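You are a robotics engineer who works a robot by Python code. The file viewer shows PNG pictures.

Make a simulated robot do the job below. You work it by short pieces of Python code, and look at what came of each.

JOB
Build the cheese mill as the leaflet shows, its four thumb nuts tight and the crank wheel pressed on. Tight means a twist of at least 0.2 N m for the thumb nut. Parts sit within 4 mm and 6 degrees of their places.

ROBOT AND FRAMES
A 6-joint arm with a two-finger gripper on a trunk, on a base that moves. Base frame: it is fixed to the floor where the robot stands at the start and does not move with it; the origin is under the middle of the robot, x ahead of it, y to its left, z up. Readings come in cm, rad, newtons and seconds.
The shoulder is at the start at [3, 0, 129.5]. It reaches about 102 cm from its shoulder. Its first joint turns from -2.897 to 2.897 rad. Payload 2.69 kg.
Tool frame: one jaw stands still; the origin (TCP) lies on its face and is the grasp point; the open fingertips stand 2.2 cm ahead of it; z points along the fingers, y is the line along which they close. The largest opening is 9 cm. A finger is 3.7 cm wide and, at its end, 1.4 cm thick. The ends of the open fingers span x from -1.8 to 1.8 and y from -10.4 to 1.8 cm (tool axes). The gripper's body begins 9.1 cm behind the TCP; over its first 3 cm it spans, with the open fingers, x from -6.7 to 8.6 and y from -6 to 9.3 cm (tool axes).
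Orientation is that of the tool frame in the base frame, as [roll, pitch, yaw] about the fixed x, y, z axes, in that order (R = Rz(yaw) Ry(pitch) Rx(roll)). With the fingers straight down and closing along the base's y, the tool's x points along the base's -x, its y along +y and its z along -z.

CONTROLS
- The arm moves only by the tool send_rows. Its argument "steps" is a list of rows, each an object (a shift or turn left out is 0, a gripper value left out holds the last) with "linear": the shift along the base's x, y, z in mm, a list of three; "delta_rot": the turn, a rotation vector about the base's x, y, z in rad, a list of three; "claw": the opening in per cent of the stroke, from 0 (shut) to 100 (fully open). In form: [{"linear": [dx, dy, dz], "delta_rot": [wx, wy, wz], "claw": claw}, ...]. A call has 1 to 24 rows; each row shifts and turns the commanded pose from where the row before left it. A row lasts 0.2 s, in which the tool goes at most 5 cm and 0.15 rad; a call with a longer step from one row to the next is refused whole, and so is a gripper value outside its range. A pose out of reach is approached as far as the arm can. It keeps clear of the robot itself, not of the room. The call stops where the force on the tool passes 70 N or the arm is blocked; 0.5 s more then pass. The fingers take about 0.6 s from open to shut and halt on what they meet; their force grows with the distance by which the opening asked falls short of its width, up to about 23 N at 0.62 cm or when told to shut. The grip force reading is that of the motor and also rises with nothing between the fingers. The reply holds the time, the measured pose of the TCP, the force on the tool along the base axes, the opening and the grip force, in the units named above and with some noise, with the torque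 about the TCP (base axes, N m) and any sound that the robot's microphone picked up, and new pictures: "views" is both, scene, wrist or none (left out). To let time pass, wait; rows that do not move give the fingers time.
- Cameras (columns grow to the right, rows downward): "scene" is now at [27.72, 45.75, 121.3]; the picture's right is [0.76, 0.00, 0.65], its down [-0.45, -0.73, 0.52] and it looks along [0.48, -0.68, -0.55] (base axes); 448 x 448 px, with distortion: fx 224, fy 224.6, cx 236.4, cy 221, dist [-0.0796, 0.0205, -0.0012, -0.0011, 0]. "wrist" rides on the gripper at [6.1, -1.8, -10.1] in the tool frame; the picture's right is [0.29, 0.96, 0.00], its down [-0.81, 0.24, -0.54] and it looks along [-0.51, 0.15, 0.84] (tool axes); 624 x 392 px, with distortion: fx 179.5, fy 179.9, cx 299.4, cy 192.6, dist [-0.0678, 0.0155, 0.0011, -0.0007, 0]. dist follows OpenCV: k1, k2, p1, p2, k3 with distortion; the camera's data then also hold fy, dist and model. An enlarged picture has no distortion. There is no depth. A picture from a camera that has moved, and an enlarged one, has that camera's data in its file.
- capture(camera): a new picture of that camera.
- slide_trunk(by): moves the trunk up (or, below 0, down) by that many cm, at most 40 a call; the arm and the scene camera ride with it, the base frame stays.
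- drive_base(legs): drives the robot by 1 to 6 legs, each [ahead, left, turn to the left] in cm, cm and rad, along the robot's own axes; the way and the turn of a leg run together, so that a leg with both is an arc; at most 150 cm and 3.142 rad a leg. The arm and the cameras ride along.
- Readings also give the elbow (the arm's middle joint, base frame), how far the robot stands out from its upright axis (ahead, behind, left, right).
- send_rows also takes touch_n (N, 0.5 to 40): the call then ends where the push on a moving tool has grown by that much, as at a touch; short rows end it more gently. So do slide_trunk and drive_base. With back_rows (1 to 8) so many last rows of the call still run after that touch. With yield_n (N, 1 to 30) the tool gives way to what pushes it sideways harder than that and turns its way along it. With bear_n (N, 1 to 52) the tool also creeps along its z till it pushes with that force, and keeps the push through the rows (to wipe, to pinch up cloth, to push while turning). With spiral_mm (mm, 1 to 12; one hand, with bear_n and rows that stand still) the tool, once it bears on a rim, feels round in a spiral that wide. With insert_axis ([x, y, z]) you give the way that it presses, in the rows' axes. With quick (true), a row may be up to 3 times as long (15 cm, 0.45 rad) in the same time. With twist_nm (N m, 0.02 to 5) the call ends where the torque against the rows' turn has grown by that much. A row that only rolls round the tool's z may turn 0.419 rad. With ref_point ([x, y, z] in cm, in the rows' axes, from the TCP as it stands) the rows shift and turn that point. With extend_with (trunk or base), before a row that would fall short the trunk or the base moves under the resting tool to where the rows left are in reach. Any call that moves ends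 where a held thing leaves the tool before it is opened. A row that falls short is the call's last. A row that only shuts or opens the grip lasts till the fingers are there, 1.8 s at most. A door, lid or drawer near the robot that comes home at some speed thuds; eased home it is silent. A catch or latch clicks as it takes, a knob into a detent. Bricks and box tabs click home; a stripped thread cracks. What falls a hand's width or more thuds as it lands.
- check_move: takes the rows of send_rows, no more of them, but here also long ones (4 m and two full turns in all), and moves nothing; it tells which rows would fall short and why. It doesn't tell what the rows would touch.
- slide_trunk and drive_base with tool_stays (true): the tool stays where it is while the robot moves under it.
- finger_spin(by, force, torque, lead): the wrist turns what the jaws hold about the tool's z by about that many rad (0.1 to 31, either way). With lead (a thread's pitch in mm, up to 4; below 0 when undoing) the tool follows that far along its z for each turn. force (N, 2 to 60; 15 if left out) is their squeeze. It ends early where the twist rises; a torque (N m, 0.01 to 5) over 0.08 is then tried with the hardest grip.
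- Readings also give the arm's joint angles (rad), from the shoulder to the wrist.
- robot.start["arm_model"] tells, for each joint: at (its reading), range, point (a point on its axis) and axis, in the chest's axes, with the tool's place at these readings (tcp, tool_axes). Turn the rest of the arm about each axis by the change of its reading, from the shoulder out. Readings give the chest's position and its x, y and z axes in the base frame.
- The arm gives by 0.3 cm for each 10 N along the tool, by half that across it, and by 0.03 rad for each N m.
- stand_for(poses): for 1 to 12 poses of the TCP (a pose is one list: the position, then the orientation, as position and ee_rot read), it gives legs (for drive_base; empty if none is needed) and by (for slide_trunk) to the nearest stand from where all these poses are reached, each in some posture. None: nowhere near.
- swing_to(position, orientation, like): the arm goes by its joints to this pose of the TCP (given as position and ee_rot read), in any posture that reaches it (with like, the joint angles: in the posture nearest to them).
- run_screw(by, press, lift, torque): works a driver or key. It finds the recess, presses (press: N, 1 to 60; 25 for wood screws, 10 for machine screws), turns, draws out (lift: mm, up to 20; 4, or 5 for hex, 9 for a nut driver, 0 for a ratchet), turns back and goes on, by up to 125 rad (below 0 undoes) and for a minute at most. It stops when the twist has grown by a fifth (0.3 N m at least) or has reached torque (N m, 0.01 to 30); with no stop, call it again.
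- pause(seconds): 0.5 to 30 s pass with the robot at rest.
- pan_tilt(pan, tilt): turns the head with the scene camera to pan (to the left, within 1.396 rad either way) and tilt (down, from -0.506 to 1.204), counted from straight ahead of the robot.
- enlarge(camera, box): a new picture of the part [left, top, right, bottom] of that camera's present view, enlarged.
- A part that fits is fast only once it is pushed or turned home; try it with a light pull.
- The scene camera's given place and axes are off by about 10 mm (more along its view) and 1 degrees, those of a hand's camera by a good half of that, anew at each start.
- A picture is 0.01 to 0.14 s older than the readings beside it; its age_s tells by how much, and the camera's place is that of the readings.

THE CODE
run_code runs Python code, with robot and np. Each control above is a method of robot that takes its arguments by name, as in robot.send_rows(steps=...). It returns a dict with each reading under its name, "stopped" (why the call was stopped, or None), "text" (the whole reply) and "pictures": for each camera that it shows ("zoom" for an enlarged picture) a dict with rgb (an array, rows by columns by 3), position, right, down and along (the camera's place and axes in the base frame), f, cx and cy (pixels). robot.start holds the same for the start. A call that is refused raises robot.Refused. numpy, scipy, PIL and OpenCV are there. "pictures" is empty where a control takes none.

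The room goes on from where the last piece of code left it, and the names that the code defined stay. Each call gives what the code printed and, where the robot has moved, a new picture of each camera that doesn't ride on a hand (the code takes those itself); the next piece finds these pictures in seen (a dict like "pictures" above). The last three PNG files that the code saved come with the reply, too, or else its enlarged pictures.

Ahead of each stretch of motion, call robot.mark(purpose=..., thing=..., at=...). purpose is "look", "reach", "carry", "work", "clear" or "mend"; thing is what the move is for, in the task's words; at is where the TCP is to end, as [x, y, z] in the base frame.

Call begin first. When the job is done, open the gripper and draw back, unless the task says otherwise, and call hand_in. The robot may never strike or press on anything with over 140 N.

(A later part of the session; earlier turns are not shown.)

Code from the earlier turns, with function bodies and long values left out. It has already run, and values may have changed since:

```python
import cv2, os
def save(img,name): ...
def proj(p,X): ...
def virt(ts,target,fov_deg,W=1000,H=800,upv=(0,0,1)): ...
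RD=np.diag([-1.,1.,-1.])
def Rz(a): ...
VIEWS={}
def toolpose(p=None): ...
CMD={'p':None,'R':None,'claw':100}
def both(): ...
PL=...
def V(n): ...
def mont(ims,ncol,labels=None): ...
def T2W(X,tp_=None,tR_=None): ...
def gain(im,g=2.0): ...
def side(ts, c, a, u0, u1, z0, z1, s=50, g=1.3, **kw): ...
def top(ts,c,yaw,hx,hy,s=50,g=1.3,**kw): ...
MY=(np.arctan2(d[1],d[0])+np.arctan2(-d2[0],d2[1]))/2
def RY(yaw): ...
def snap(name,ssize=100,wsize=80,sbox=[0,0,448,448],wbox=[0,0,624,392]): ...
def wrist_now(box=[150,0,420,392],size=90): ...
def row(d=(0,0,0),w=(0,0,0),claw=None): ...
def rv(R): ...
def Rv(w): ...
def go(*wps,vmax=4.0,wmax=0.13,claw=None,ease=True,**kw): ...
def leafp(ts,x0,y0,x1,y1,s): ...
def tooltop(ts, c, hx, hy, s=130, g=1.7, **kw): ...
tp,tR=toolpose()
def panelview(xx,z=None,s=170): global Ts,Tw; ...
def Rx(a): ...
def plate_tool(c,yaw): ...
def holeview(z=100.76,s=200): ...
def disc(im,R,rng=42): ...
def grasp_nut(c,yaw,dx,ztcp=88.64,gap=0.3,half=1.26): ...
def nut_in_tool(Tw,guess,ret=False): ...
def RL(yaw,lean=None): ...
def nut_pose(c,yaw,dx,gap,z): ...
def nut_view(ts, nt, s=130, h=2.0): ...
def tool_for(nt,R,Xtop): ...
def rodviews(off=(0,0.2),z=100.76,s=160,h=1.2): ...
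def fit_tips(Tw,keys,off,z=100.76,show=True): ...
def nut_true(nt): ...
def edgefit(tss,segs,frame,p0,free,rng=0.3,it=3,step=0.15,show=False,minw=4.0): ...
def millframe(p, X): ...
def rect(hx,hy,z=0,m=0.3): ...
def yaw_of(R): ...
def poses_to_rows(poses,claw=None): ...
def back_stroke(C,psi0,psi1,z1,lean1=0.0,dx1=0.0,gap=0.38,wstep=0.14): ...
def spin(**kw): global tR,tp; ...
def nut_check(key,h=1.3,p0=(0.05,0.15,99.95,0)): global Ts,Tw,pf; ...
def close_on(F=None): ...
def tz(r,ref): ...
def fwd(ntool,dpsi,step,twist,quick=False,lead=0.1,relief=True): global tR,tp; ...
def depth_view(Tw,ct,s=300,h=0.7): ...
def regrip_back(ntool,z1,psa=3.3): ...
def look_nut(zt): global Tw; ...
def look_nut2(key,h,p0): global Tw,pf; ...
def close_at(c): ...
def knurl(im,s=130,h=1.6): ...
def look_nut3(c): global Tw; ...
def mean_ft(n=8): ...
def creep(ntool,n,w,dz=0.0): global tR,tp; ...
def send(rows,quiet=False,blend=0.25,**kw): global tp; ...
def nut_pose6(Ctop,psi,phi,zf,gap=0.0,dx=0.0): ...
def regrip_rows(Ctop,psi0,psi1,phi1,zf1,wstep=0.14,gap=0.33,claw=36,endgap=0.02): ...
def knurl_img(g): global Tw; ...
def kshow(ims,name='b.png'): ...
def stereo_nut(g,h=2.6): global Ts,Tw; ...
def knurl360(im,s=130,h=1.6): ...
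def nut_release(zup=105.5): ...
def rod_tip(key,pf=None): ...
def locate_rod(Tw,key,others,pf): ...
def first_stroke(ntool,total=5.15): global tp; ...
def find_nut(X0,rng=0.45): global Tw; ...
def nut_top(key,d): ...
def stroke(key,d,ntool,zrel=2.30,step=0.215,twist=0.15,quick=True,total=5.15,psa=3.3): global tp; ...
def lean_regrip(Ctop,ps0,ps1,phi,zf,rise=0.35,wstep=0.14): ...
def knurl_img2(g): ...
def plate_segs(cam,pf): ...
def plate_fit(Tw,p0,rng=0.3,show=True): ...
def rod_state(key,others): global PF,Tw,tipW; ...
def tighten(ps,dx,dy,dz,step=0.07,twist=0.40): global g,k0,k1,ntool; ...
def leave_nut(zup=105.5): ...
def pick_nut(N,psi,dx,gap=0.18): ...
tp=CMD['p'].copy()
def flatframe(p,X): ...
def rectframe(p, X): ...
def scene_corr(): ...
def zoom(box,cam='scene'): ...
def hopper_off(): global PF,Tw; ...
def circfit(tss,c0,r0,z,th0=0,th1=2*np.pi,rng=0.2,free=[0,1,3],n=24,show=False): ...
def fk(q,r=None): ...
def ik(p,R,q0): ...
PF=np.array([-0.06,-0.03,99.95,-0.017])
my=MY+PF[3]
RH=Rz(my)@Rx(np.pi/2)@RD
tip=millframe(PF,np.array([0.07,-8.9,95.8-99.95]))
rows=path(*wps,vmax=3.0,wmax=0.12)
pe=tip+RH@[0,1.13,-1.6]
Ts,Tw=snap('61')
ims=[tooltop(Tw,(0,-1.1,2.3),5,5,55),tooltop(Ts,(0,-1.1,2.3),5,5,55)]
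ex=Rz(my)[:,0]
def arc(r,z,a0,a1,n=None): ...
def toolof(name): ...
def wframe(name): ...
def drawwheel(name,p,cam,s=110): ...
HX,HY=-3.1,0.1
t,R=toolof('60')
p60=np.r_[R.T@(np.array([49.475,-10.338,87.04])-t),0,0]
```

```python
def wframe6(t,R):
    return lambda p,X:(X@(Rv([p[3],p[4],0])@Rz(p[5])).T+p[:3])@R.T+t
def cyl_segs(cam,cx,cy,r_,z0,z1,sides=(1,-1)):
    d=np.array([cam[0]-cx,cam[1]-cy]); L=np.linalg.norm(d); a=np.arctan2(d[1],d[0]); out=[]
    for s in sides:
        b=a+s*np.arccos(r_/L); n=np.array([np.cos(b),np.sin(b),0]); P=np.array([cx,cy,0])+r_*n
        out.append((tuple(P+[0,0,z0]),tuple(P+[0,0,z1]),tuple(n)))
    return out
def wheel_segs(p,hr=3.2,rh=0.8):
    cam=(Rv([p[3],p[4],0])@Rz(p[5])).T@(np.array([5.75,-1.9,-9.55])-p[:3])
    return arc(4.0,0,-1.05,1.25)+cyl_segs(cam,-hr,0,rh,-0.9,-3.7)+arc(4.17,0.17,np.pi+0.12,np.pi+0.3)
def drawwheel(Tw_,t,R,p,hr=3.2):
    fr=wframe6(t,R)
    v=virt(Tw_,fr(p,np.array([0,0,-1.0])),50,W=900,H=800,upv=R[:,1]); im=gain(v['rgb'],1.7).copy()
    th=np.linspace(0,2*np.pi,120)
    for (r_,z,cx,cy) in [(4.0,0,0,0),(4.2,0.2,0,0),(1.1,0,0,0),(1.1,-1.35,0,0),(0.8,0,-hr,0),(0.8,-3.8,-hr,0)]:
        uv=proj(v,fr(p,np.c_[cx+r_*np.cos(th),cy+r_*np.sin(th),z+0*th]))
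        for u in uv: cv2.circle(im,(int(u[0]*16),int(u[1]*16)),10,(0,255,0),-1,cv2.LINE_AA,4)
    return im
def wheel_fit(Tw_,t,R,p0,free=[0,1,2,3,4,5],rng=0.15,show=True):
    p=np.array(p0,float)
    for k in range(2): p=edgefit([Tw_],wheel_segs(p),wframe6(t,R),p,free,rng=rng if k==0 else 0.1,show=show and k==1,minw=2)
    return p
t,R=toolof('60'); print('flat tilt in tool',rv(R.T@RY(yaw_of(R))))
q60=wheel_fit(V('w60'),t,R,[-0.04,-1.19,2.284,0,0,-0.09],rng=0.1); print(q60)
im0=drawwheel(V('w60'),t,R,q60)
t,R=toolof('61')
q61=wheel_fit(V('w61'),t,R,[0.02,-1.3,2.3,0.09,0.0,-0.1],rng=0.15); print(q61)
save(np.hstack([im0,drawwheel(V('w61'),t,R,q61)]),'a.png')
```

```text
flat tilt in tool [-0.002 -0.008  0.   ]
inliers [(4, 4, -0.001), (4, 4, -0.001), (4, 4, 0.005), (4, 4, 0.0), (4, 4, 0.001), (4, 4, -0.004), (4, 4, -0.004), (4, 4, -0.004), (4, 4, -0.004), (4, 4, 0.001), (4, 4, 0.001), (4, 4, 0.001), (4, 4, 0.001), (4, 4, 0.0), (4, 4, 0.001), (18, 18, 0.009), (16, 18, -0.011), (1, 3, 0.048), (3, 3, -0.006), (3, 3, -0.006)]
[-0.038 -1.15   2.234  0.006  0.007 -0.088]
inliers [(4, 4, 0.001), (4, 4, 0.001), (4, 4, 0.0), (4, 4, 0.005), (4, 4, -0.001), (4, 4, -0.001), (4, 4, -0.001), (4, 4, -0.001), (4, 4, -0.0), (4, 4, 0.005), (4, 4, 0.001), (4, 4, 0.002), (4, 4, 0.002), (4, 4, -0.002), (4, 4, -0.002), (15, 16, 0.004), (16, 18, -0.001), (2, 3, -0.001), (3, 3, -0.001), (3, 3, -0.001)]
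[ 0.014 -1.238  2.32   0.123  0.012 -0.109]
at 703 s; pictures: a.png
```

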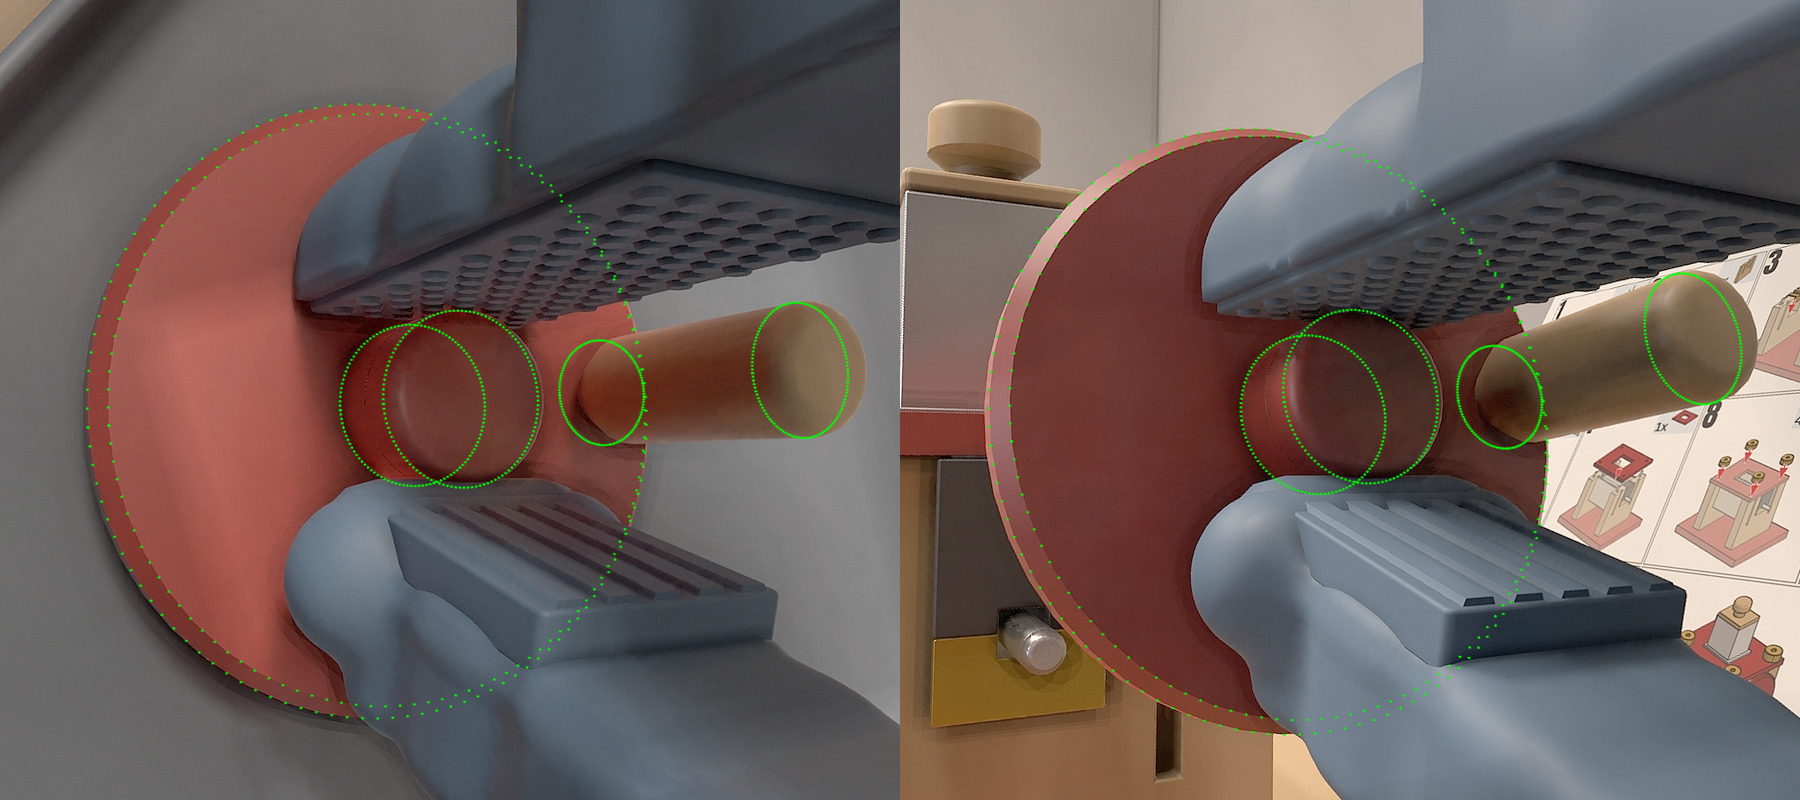

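```python
for n in sorted([k for k in VIEWS if k[0]=='w'],key=lambda k:(len(k),k))[-45:]:
    r_=VIEWS[n]['r']
    try:
        P,A,Rt=fk(np.array(r_['joint angles']),r_); b=r_['robot x, y, heading']; so=r_['stands out']
        print(n,'ahead-wrist',round(b[0]+so[0]-P[5][0],1),'left-wrist',round(b[1]+so[2]-P[5][1],1),'right-wrist',round(P[5][1]-(b[1]-so[3]),1),'ax6',np.round(A[5],2),'toolx',np.round(Rt[:,0],2),'tz',np.round(Rt[:,2],1))
    except Exception as e: print(n,e)
```

```text
w17 ahead-wrist 7.5 left-wrist 6.9 right-wrist 64.4 ax6 [-0.71  0.7  -0.  ] toolx [ 0.07 -1.    0.  ] tz [ 0. -0. -1.]
w18 ahead-wrist 8.5 left-wrist 6.9 right-wrist 64.5 ax6 [-0.71  0.7  -0.  ] toolx [ 0.07 -1.    0.  ] tz [ 0. -0. -1.]
w19 ahead-wrist 5.9 left-wrist 45.9 right-wrist 8.1 ax6 [ 0.44  0.9  -0.  ] toolx [-0.79 -0.62  0.  ] tz [-0. -0. -1.]
w20 ahead-wrist 7.0 left-wrist 11.7 right-wrist 71.7 ax6 [-0.75  0.66  0.  ] toolx [-1.   -0.07  0.  ] tz [-0. -0. -1.]
w21 ahead-wrist 6.6 left-wrist 53.5 right-wrist 7.5 ax6 [ 0.57  0.82 -0.  ] toolx [-0.77 -0.64  0.  ] tz [-0. -0. -1.]
w22 ahead-wrist 6.9 left-wrist 11.6 right-wrist 60.7 ax6 [-0.64  0.77  0.  ] toolx [-1.   -0.07  0.  ] tz [-0. -0. -1.]
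w23 ahead-wrist 6.3 left-wrist 31.5 right-wrist 22.5 ax6 [0.07 1.   0.  ] toolx [ 0.04 -1.    0.  ] tz [ 0. -0. -1.]
w24 ahead-wrist 6.5 left-wrist 6.9 right-wrist 64.5 ax6 [-0.72  0.69 -0.  ] toolx [ 0.07 -1.   -0.  ] tz [ 0.  0. -1.]
w25 ahead-wrist 6.2 left-wrist 31.1 right-wrist 22.9 ax6 [ 0.06  1.   -0.  ] toolx [ 0.04 -1.   -0.  ] tz [-0. -0. -1.]
w26 ahead-wrist 6.6 left-wrist 7.1 right-wrist 64.7 ax6 [-0.66  0.75 -0.  ] toolx [ 0.06 -1.    0.  ] tz [ 0. -0. -1.]
w27 ahead-wrist 7.1 left-wrist 35.0 right-wrist 19.0 ax6 [0.36 0.93 0.1 ] toolx [-1.   -0.03 -0.  ] tz [-0.   0.1 -1. ]
w28 ahead-wrist 7.1 left-wrist 35.0 right-wrist 19.0 ax6 [0.43 0.9  0.09] toolx [-1.   -0.03 -0.  ] tz [-0.   0.1 -1. ]
w29 ahead-wrist 7.1 left-wrist 35.3 right-wrist 18.7 ax6 [0.43 0.9  0.09] toolx [-1.   -0.04  0.  ] tz [-0.   0.1 -1. ]
w30 ahead-wrist 7.0 left-wrist 35.4 right-wrist 18.6 ax6 [0.41 0.91 0.1 ] toolx [-1.   -0.04  0.  ] tz [-0.   0.1 -1. ]
w31 ahead-wrist 6.7 left-wrist 6.9 right-wrist 64.2 ax6 [-0.65  0.75  0.07] toolx [ 0.07 -1.   -0.  ] tz [-0.1 -0.  -1. ]
w32 ahead-wrist 6.7 left-wrist 7.0 right-wrist 64.3 ax6 [-0.65  0.75  0.06] toolx [ 0.07 -1.   -0.  ] tz [-0.1 -0.  -1. ]
w33 ahead-wrist 6.7 left-wrist 6.9 right-wrist 64.2 ax6 [-0.66  0.75  0.07] toolx [ 0.07 -1.   -0.  ] tz [-0.1 -0.  -1. ]
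w34 ahead-wrist 7.1 left-wrist 40.6 right-wrist 13.4 ax6 [ 0.33  0.94 -0.  ] toolx [-1.   -0.04  0.  ] tz [-0. -0. -1.]
w35 ahead-wrist 7.2 left-wrist 40.8 right-wrist 13.2 ax6 [0.34 0.94 0.  ] toolx [-1.   -0.03  0.01] tz [-0.  0. -1.]
w36 ahead-wrist 7.2 left-wrist 40.7 right-wrist 13.3 ax6 [0.34 0.94 0.  ] toolx [-1.   -0.03  0.01] tz [-0.  0. -1.]
w37 ahead-wrist 7.2 left-wrist 42.8 right-wrist 11.2 ax6 [0.68 0.73 0.06] toolx [-1.   -0.03  0.  ] tz [-0.   0.1 -1. ]
w38 ahead-wrist 8.0 left-wrist 6.5 right-wrist 59.4 ax6 [-0.67  0.74 -0.01] toolx [ 0.77 -0.64 -0.  ] tz [-0.1 -0.1 -1. ]
w39 ahead-wrist 12.5 left-wrist 8.3 right-wrist 57.9 ax6 [-0.68  0.74 -0.02] toolx [-0.45  0.89  0.01] tz [ 0.1  0.  -1. ]
w40 ahead-wrist 6.6 left-wrist 11.1 right-wrist 59.5 ax6 [-0.68  0.73 -0.  ] toolx [-0.62 -0.78 -0.01] tz [ 0.  0. -1.]
w41 ahead-wrist 9.0 left-wrist 6.7 right-wrist 59.9 ax6 [-0.75  0.65 -0.08] toolx [0.99 0.16 0.01] tz [ 0.  -0.1 -1. ]
w42 ahead-wrist 14.7 left-wrist 13.2 right-wrist 51.6 ax6 [0.34 0.85 0.41] toolx [-0.73  0.68 -0.  ] tz [ 0.3  0.3 -0.9]
w43 ahead-wrist 7.3 left-wrist 29.4 right-wrist 24.6 ax6 [0.12 0.99 0.09] toolx [-1.   -0.04 -0.  ] tz [ 0.   0.1 -1. ]
w44 ahead-wrist 8.7 left-wrist 6.5 right-wrist 70.9 ax6 [-0.74  0.66 -0.07] toolx [0.99 0.16 0.  ] tz [ 0.  -0.1 -1. ]
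w45 ahead-wrist 12.4 left-wrist 48.6 right-wrist 6.7 ax6 [0.34 0.94 0.04] toolx [-0.04  1.    0.01] tz [ 0.1  0.  -1. ]
w46 ahead-wrist 12.4 left-wrist 48.3 right-wrist 6.7 ax6 [0.33 0.94 0.03] toolx [-0.03  1.    0.  ] tz [ 0.1  0.  -1. ]
w47 ahead-wrist 8.7 left-wrist 6.5 right-wrist 70.6 ax6 [-0.81  0.59 -0.06] toolx [ 0.99  0.15 -0.  ] tz [ 0.  -0.1 -1. ]
w48 ahead-wrist 12.1 left-wrist 54.7 right-wrist 5.4 ax6 [0.42 0.9  0.09] toolx [-0.71  0.71  0.  ] tz [ 0.1  0.1 -1. ]
w49 ahead-wrist 8.6 left-wrist 6.4 right-wrist 60.4 ax6 [-0.66  0.75 -0.08] toolx [ 0.97  0.25 -0.  ] tz [ 0.  -0.1 -1. ]
w50 ahead-wrist 6.6 left-wrist 6.2 right-wrist 62.4 ax6 [-0.54  0.84  0.04] toolx [ 0.47 -0.88 -0.01] tz [-0.3 -0.1 -0.9]
w51 ahead-wrist 9.0 left-wrist 46.6 right-wrist 7.4 ax6 [0.4  0.92 0.01] toolx [-0.98  0.21  0.  ] tz [-0.  0. -1.]
w52 ahead-wrist 9.0 left-wrist 46.8 right-wrist 7.2 ax6 [0.4  0.92 0.  ] toolx [-0.98  0.21 -0.  ] tz [ 0.  0. -1.]
w53 ahead-wrist 6.6 left-wrist 7.2 right-wrist 64.4 ax6 [-0.7   0.71  0.  ] toolx [ 0.05 -1.   -0.  ] tz [-0.  0. -1.]
w54 ahead-wrist 7.2 left-wrist 7.2 right-wrist 64.1 ax6 [-0.7   0.71  0.  ] toolx [ 0.05 -1.    0.  ] tz [-0. -0. -1.]
w55 ahead-wrist 6.3 left-wrist 42.2 right-wrist 11.8 ax6 [0.25 0.97 0.  ] toolx [ 0.05 -1.    0.  ] tz [ 0. -0. -1.]
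w56 ahead-wrist 6.4 left-wrist 41.8 right-wrist 12.2 ax6 [0.24 0.97 0.  ] toolx [ 0.05 -1.    0.  ] tz [ 0. -0. -1.]
w57 ahead-wrist 6.3 left-wrist 11.9 right-wrist 66.0 ax6 [-0.7   0.71 -0.  ] toolx [-0.95 -0.3  -0.  ] tz [ 0. -0. -1.]
w58 ahead-wrist 6.4 left-wrist 12.0 right-wrist 65.9 ax6 [-0.7   0.71 -0.  ] toolx [-0.95 -0.3   0.  ] tz [-0. -0. -1.]
w59 ahead-wrist 5.5 left-wrist 21.7 right-wrist 32.3 ax6 [-0.14  0.99  0.  ] toolx [-0.92 -0.39 -0.  ] tz [ 0.  0. -1.]
w60 ahead-wrist 5.8 left-wrist 21.6 right-wrist 32.4 ax6 [-0.17  0.98 -0.  ] toolx [-0.79 -0.62  0.01] tz [-0. -0. -1.]
w61 ahead-wrist 6.8 left-wrist 30.1 right-wrist 23.9 ax6 [0.99 0.05 0.11] toolx [-1.   -0.05 -0.  ] tz [-0.  1.  0.]
at 703 s; pictures: none, as the robot has not moved
```

```python
PFz=PF.copy(); PFz[2]=0
def sidef(p,X): return millframe(PFz,X@Rz(p[3]).T+p[:3])
wall_segs=[((-5.5,-6.5,88.0),(-5.5,-6.5,98.8),(1,0,0)),((-5.2,-6.5,87.66),(-1.0,-6.5,87.66),(0,0,1)),
 ((-5.3,-6.8,99.13),(-3.9,-6.8,99.13),(0,0,1)),((-5.3,-6.8,99.93),(-4.0,-6.8,99.93),(0,0,1)),
 ((-7.0,-9.9,87.65),(-1,-9.9,87.65),(0,0,1)),((-7.4,-9.5,87.65),(-7.4,-3,87.65),(1,0,0)),((-7.0,-9.9,86.05),(-1,-9.9,86.05),(0,0,1))]
W61=edgefit([V('w61')],wall_segs,sidef,[0,0,0,0],[0,1,2],rng=0.2,show=True); print(W61)
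def tipfr(p,X): return millframe(PFz,np.stack([X[...,0]+p[0],X[...,2]+p[1],X[...,1]+p[2]],-1))
for y in (-8.8,-8.9,-9.0):
    print(edgefit([V('w61')],arc(0.4,0.2,-2.6,0.7,n=8),tipfr,[0.07,y,95.65],[0,2],rng=0.07,show=False,step=0.05),edgefit([V('w61')],arc(0.25,0,-3.1,3.1,n=12),tipfr,[0.07,y,95.65],[0,2],rng=0.07,step=0.05,minw=1))
# tip's place along the shaft from the view from above
p54=plate_fit(V('w54'),PF,rng=0.3); print(p54)
save(top(V('w54'),millframe(p54,np.array([0,-8,95.65-99.95])),MY+p54[3],1.5,2,200,g=1.6),'a.png')
```

```text
inliers [(71, 71, -0.0), (24, 28, -0.0), (6, 6, -0.001), (5, 8, -0.011), (0, 26, 0.057), (0, 0, None), (0, 23, -0.047)]
[ 0.001 -0.077  0.003  0.   ]
[ 0.087 -8.8   95.635] [ 0.087 -8.8   95.605]
[ 0.067 -8.9   95.656] [ 0.068 -8.9   95.625]
[ 0.045 -9.    95.677] [ 0.08 -9.   95.67]
inliers [(48, 78, 0.001), (50, 70, 0.0), (47, 52, 0.001), (62, 68, 0.0), (7, 16, 0.012), (2, 25, -0.068), (1, 3, -0.029), (5, 24, -0.039)]
[  0.07    0.009 100.013  -0.012]
at 703 s; pictures: a.png
```

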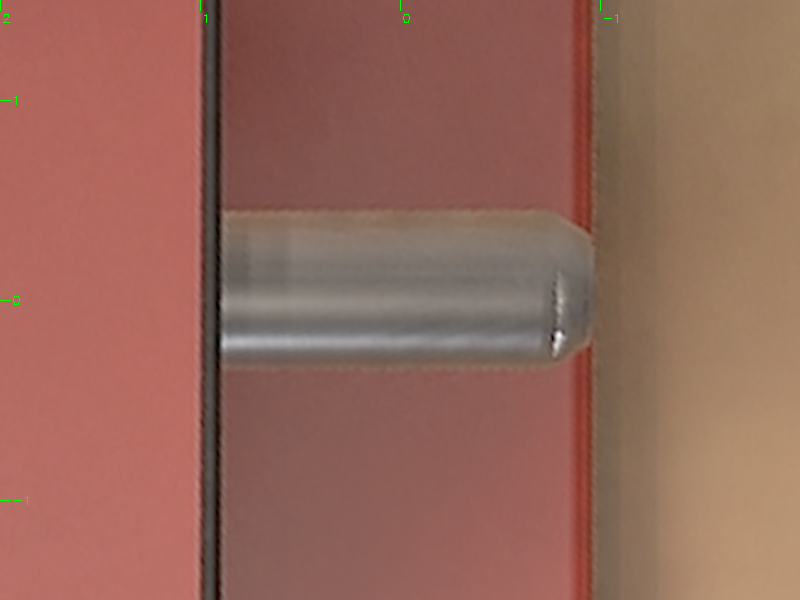

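```python
TIPW=np.array([0.05,-8.93,95.667])   # in the wall frame
my=MY-0.015; ey=Rz(my)[:,1]; ex=Rz(my)[:,0]
RH=Rz(my)@Rx(np.pi/2)@RD
def mouth(q): 
    Q=Rv([q[3]-0.006,q[4]-0.012,0]); return q[:3]+[0,0,0.04]+Q@[0,0,0.65],Q[:,2]
mt,ma=mouth(q61); print(mt,ma)
RW=RH@Rv([-0.108,0.0,0]); print(RW@ma,ey)
tipw=sidef(W61,TIPW); print(tipw)
pB=tipw-0.8*ey-RW@mt; print(pB)
mid=pB-2.0*ey+[0.3,0,0.7]
r=go((tuple(mid),RW),(tuple(pB),None),vmax=2.0,blend=0.3)
def wheel_off(name=None,show=True):
    global Tw,WF,QW
    Tw=wrist_now([0,0,624,392],80)
    WF=edgefit([Tw],wall_segs[:4],sidef,WF,[0,1,2],rng=0.25,show=show)
    QW=wheel_fit(Tw,tp,tR,QW,show=False); mt,ma=mouth(QW)
    d=sidef(WF,TIPW)-T2W(mt); a=tR@ma
    print('wall',WF,'wheel',QW); print('to go (mill x,y,z)',np.round(Rz(-my)@d,3),'axis',np.round(Rz(-my)@a,3)); return d,a
WF=W61.copy(); QW=q61.copy()
d,a=wheel_off()
save(np.hstack([drawwheel(Tw,tp,tR,QW),cv2.resize(side(Tw,sidef(WF,np.array([0,-6.5,0])),ex,-8,2,86,102,50,g=1.7),(500,800))]),'a.png')
both()
```

```text
[ 0.014 -1.314  3.006] [ 0.    -0.117  0.993]
[-0.053  0.999 -0.009] [-0.053  0.999  0.   ]
[50.817 13.567 95.67 ]
[51.038  9.644 96.652]
t 704.4 F [-0.6, 0.3, -2.7] T [-0.04, -0.04, 0.01] w 1.98 gf 23.1 q [-0.028, 1.166, 0.0, 1.993, 1.541, 1.681, -1.59]
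   tool [51.119  9.845 96.701] rv [1.68  0.045 0.037] err [0.056 0.141 0.034] [ 0.001  0.001 -0.001]
inliers [(68, 71, 0.0), (27, 28, -0.001), (9, 9, -0.002), (8, 8, 0.007)]
wall [-0.053 -0.032 -0.032  0.   ] wheel [ 0.014 -1.24   2.328  0.124  0.014 -0.109]
to go (mill x,y,z) [-0.083  0.778 -0.053] axis [-0.001  1.    -0.008]
at 704 s; pictures: scene, a.png, both.png
```

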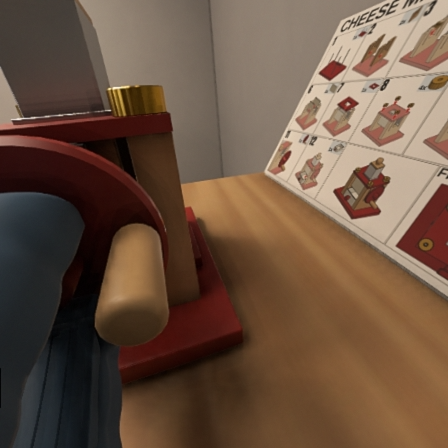

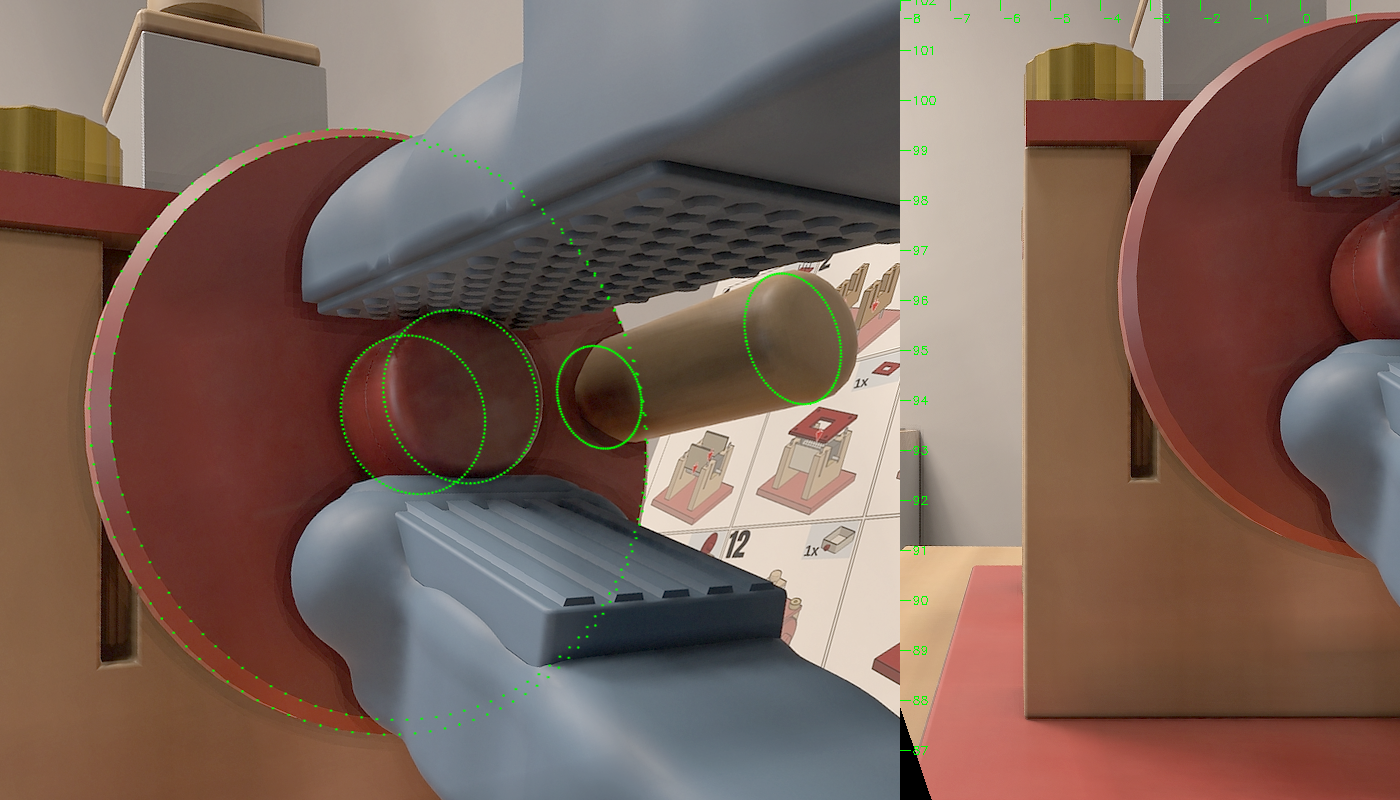

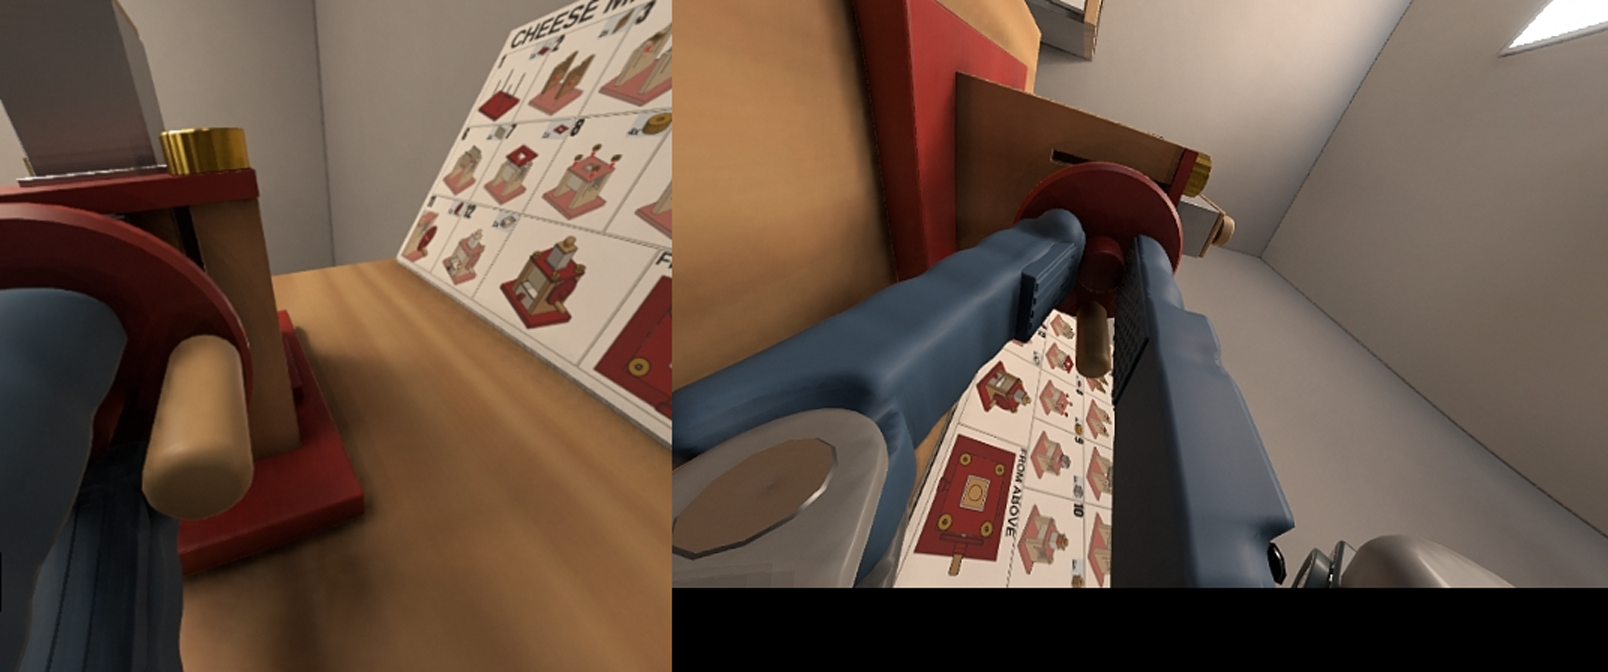

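```python
robot.mark(purpose='work',thing='crank wheel',at=[float(x) for x in CMD['p']+2.3*ey])
rows=[row(0.4*ey-0.085*ex+[0,0,-0.035])]+[row(0.15*ey)]*14
r=send(rows,touch_n=4,blend=0); print(r['text'][:330])
d,a=wheel_off()
```

```text
t 707.8 F [0.7, -0.6, -1.2] T [-0.03, 0.01, -0.02] w 1.98 gf 22.7 q [-0.087, 1.166, 0.0, 1.997, 1.602, 1.681, -1.593]
   tool [50.764 12.265 96.604] rv [1.679 0.046 0.039] err [-0.082  0.069 -0.028] [0.    0.001 0.001]
time: 707.8
position: [50.87, 12.22, 96.85]
ee_rot: [1.46, -0.003, -3.085]
force: [0.7, -0.6, -1.2]
ft_torque: [-0.03, 0.01, -0.02]
grip_width: 1.98
finger_force: 22.7
joint angles: [-0.087, 1.166, 0.0, 1.997, 1.602, 1.681, -1.593]
elbow: [48.66, -11.73, 131.8]
joints allow a turn about the tool's z of: [4.538, -1.396]
trunk tra
inliers [(45, 71, -0.001), (17, 28, 0.0), (9, 9, -0.007), (8, 8, 0.002)]
wall [-0.057 -0.03  -0.007  0.   ] wheel [ 0.013 -1.238  2.346  0.123  0.015 -0.108]
to go (mill x,y,z) [ 0.002 -1.738  0.006] axis [-0.003  1.    -0.008]
at 708 s; pictures: scene, 7887_zoom.png, 7888_zoom.png, 7889_zoom.png
```

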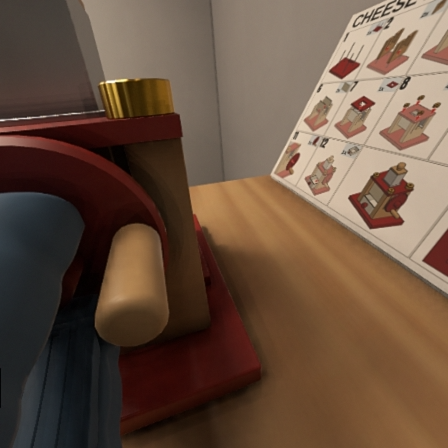

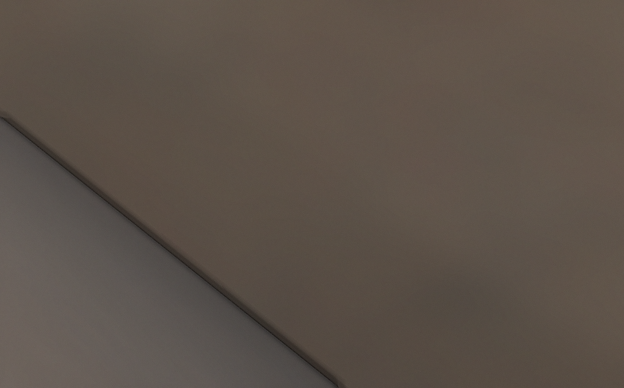

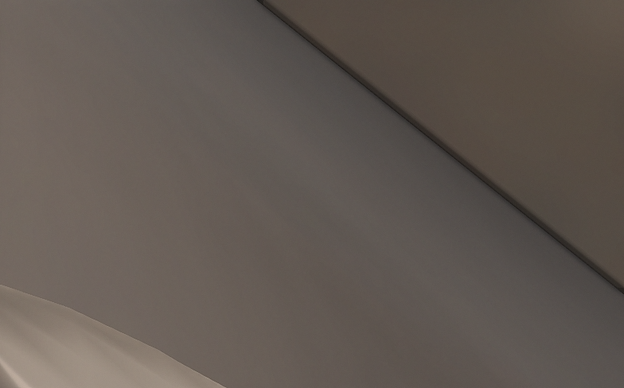

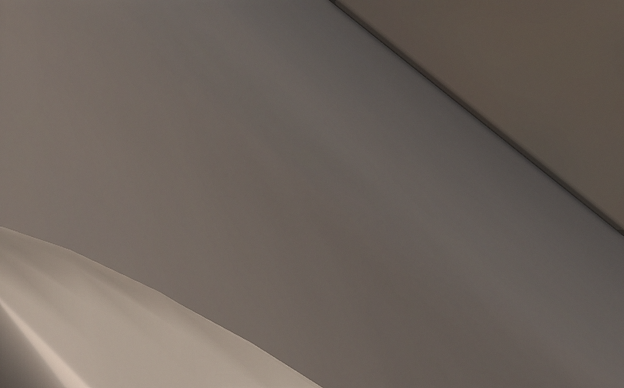

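```python
ts=V('s61'); 
v=robot.enlarge  # not used
p=VIEWS['s61']['ts'][0]
o,a_,b_=PL['leaf'][:3]; print(o,a_,b_)
im=leafp(ts,-5,-5,45,35,18); save(im,'a.png')
ims=[]
for n in ['w20','w21','w22','w23','w24','w26']:
    r_=VIEWS[n]['r']; print(n,r_['time'],r_['position'],r_['grip_width'])
    ims.append(top(V(n),np.array([50.4,22.6,95.7]),MY,5,10,28))
save(mont(ims,2),'b.png')
```

```text
[ 90.725  44.873 114.177] [ 0.01 -1.   -0.  ] [-0.55  -0.006 -0.835]
w20 125.8 [49.74, 29.83, 104.21] 3.46
w21 130.5 [46.65, -41.35, 95.47] 3.46
w22 142.7 [50.62, 18.65, 104.03] 3.22
w23 146.6 [70.52, -19.41, 96.47] 1.51
w24 160.6 [46.78, 22.64, 103.98] 1.2
w26 177.7 [53.07, 22.78, 103.92] 1.18
at 708 s; pictures: a.png, b.png
```

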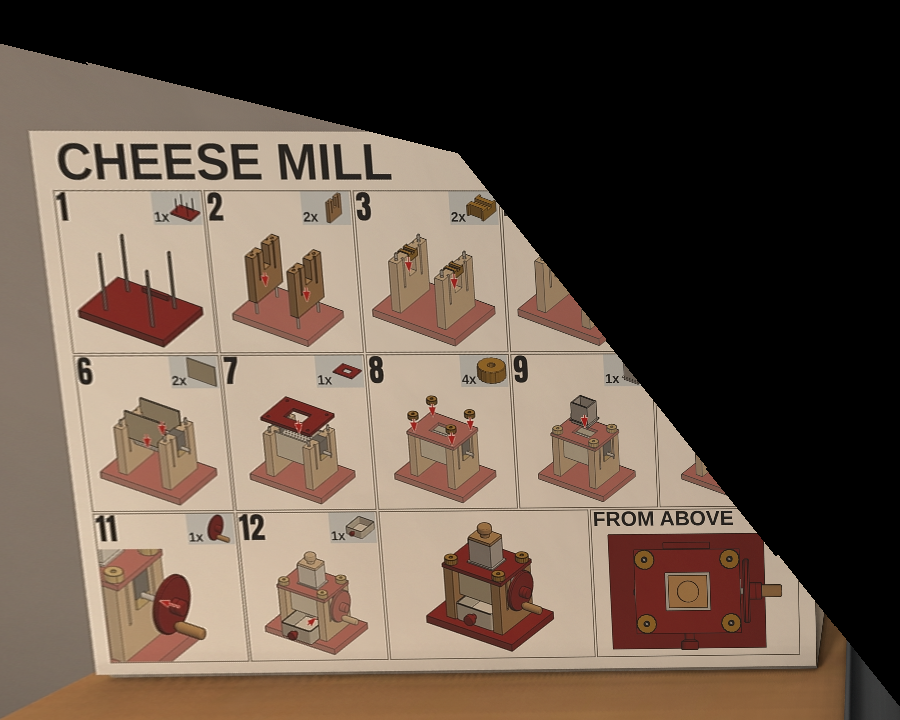

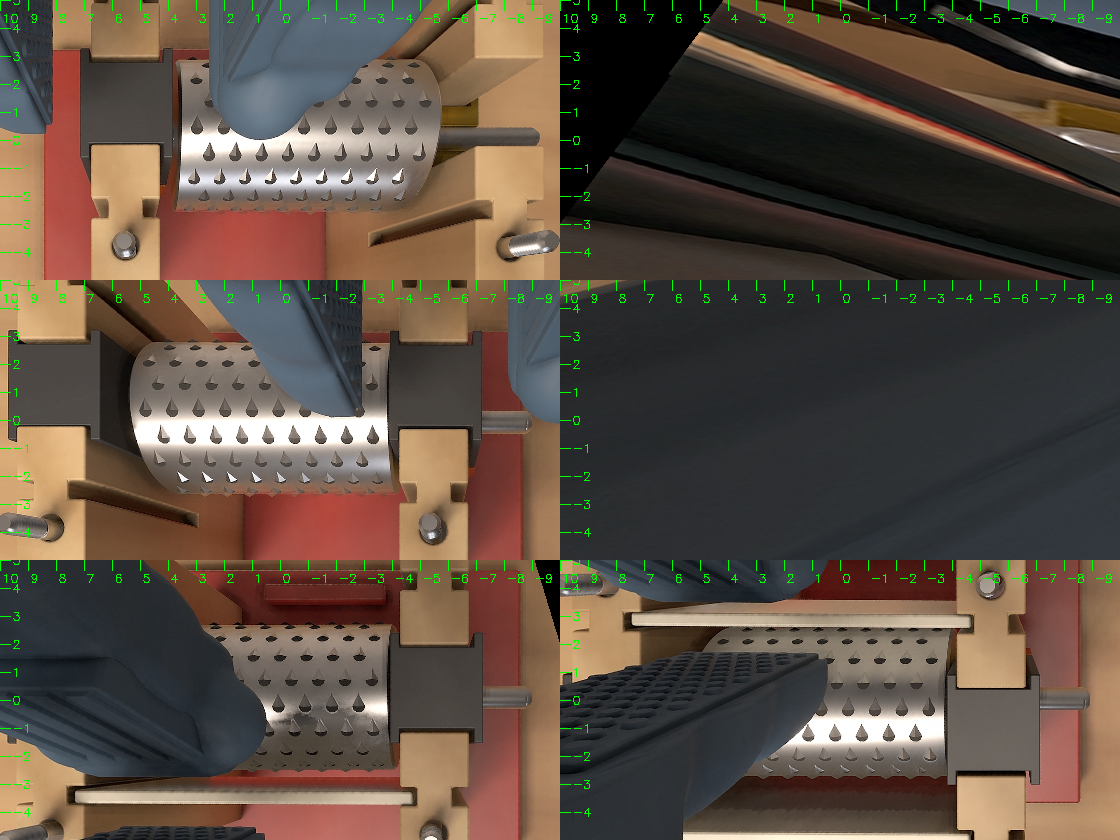

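```python
im=leafp(V('s61'),33,23.5,40,32,130); 
print(sorted(VIEWS.keys())[:80])
im2=None
for n in ['s57','s58']:
    pass
im2=leafp(V('s58'),27,23.5,40,32,90)
save(gain(im,1.6),'a.png'); save(gain(im2,1.6),'b.png')
```

```text
['s0', 's1', 's10', 's11', 's12', 's13', 's14', 's15', 's16', 's17', 's18', 's19', 's2', 's20', 's21', 's22', 's23', 's24', 's25', 's26', 's27', 's28', 's29', 's3', 's30', 's31', 's32', 's33', 's34', 's35', 's36', 's37', 's38', 's39', 's4', 's40', 's41', 's42', 's43', 's44', 's45', 's46', 's47', 's48', 's49', 's5', 's50', 's51', 's52', 's53', 's54', 's55', 's56', 's57', 's58', 's59', 's6', 's60', 's61', 's7', 's8', 's9', 'w0', 'w1', 'w10', 'w11', 'w12', 'w13', 'w14', 'w15', 'w16', 'w17', 'w18', 'w19', 'w2', 'w20', 'w21', 'w22', 'w23', 'w24']
at 708 s; pictures: a.png, b.png
```

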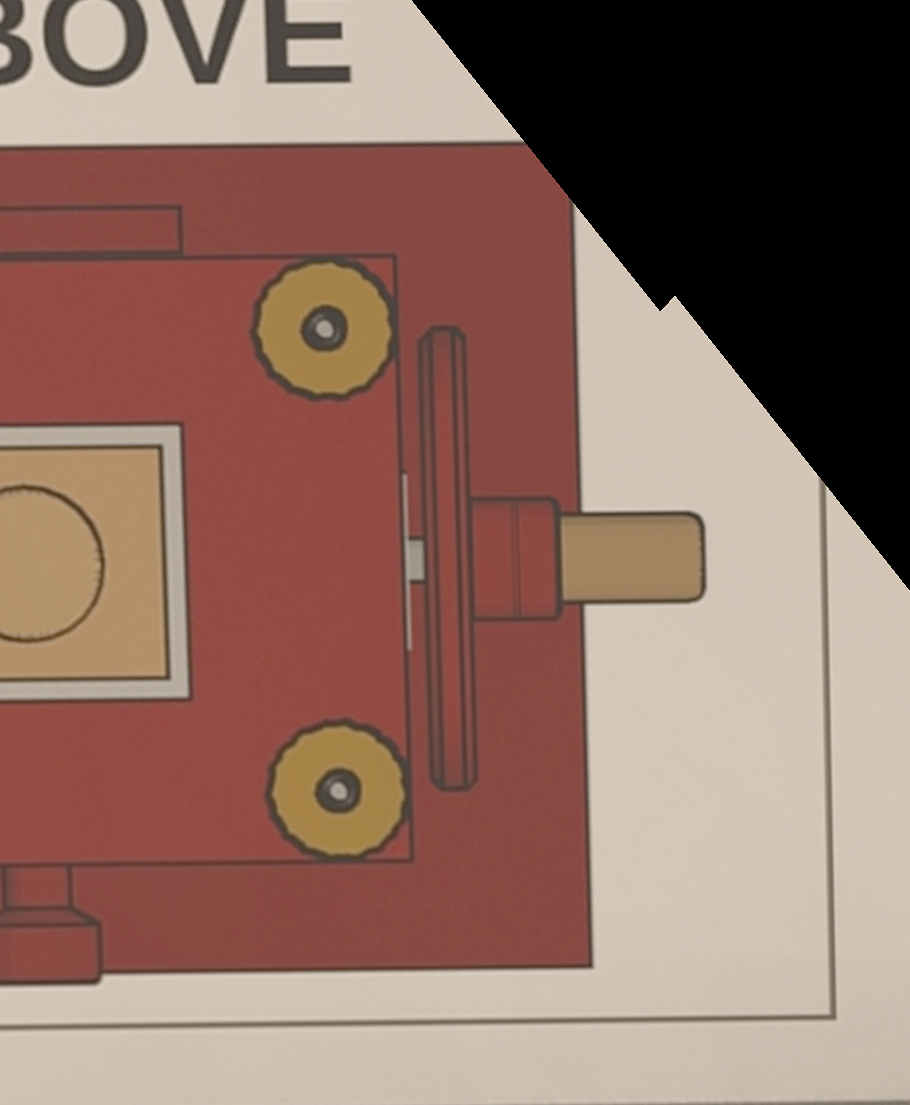

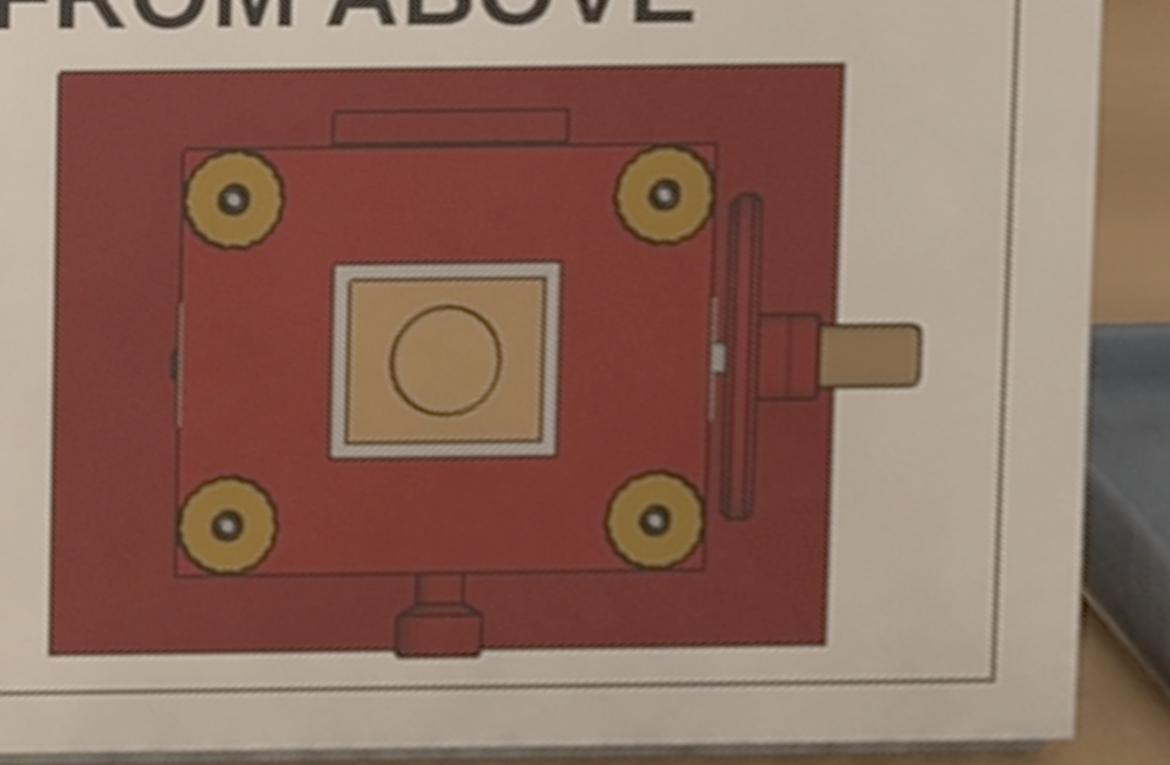

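```python
print(r['text'])
r2=robot.pause(seconds=1.0); print(r2['text'][:260])
```

```text
time: 707.8
position: [50.87, 12.22, 96.85]
ee_rot: [1.46, -0.003, -3.085]
force: [0.7, -0.6, -1.2]
ft_torque: [-0.03, 0.01, -0.02]
grip_width: 1.98
finger_force: 22.7
joint angles: [-0.087, 1.166, 0.0, 1.997, 1.602, 1.681, -1.593]
elbow: [48.66, -11.73, 131.8]
joints allow a turn about the tool's z of: [4.538, -1.396]
trunk travel left (down, up): [-26.4, 27.6]
robot x, y, heading: [7.04, -15.12, -0.003]
stands out: [51.7, 27.0, 29.6, 27.0]
chest position: [7.23, -15.08, 119.45]
chest axes: [[1.0, 0.0002, -0.0035], [-0.0002, 1.0, -0.0005], [0.0035, 0.0005, 1.0]]
head pan, tilt: [-0.351, 0.621]
time: 708.8
position: [50.88, 12.22, 96.86]
ee_rot: [1.46, -0.002, -3.085]
force: [-0.5, -0.9, -1.8]
mean force: [-0.21, -0.24, -1.11]
ft_torque: [-0.04, -0.01, 0.03]
grip_width: 1.98
finger_force: 23.2
joint angles: [-0.089, 1.166, 0.0, 1.997, 1.602, 1.681, -
at 709 s; pictures: scene
```

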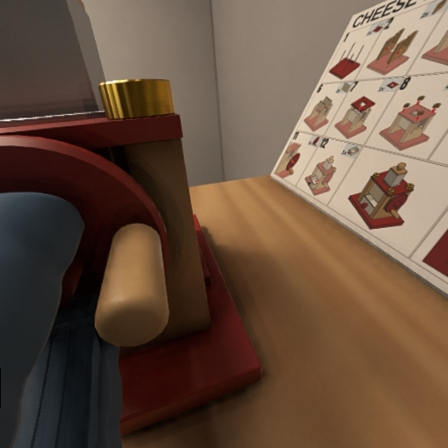

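```python
r=send([row(0.07*ey)]*10,touch_n=4.5,blend=0)
d,a=wheel_off(); save(drawwheel(Tw,tp,tR,QW),'a.png')
```

```text
t 710.5 F [0.8, -2.1, 0.2] T [0.07, 0.02, 0.03] w 1.98 gf 23.2 q [-0.091, 1.169, 0.0, 1.993, 1.604, 1.684, -1.593]
   >> heard: snap
   >> stopped in row 6: the force on the tool changed by as much as was asked; the commanded pose now lies on the row's line, as far along as the tool got
   tool [50.851 12.425 96.573] rv [1.685 0.046 0.038] err [ 0.017  0.001 -0.058] [0.006 0.002 0.   ]
inliers [(40, 71, -0.002), (19, 28, 0.001), (9, 9, -0.001), (8, 8, -0.001)]
wall [-0.077  0.15   0.028  0.   ] wheel [ 0.004 -1.234  2.344  0.115  0.007 -0.111]
to go (mill x,y,z) [-0.032 -1.79   0.011] axis [0.005 1.    0.006]
at 711 s; pictures: scene, a.png
```

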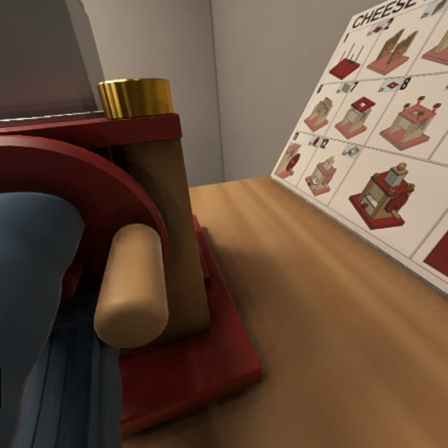

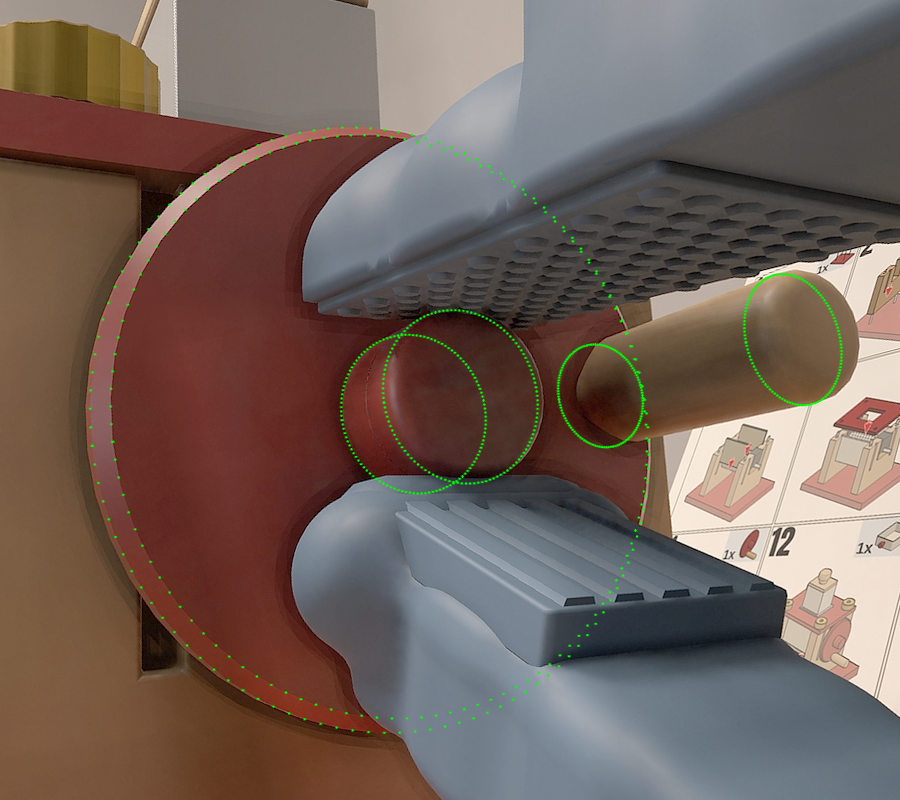

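```python
r=send([row(-0.08*ey)]*10,touch_n=4.0,blend=0)
d,a=wheel_off(); save(drawwheel(Tw,tp,tR,QW),'a.png')
```

```text
t 712.5 F [1.0, 1.8, 1.5] T [0.08, 0.02, -0.06] w 1.98 gf 23.4 q [-0.082, 1.169, 0.0, 1.995, 1.595, 1.684, -1.595]
   >> stopped in row 7: the force on the tool changed by as much as was asked; the commanded pose now lies on the row's line, as far along as the tool got
   tool [50.767 11.895 96.515] rv [1.684 0.048 0.037] err [-0.095 -0.005 -0.117] [0.005 0.004 0.001]
inliers [(40, 71, 0.001), (13, 28, -0.023), (9, 9, 0.0), (8, 8, 0.001)]
wall [-0.094 -0.094  0.008  0.   ] wheel [ 0.003 -1.23   2.348  0.115  0.006 -0.111]
to go (mill x,y,z) [-0.047 -1.511 -0.007] axis [0.005 1.    0.004]
at 713 s; pictures: scene, a.png
```

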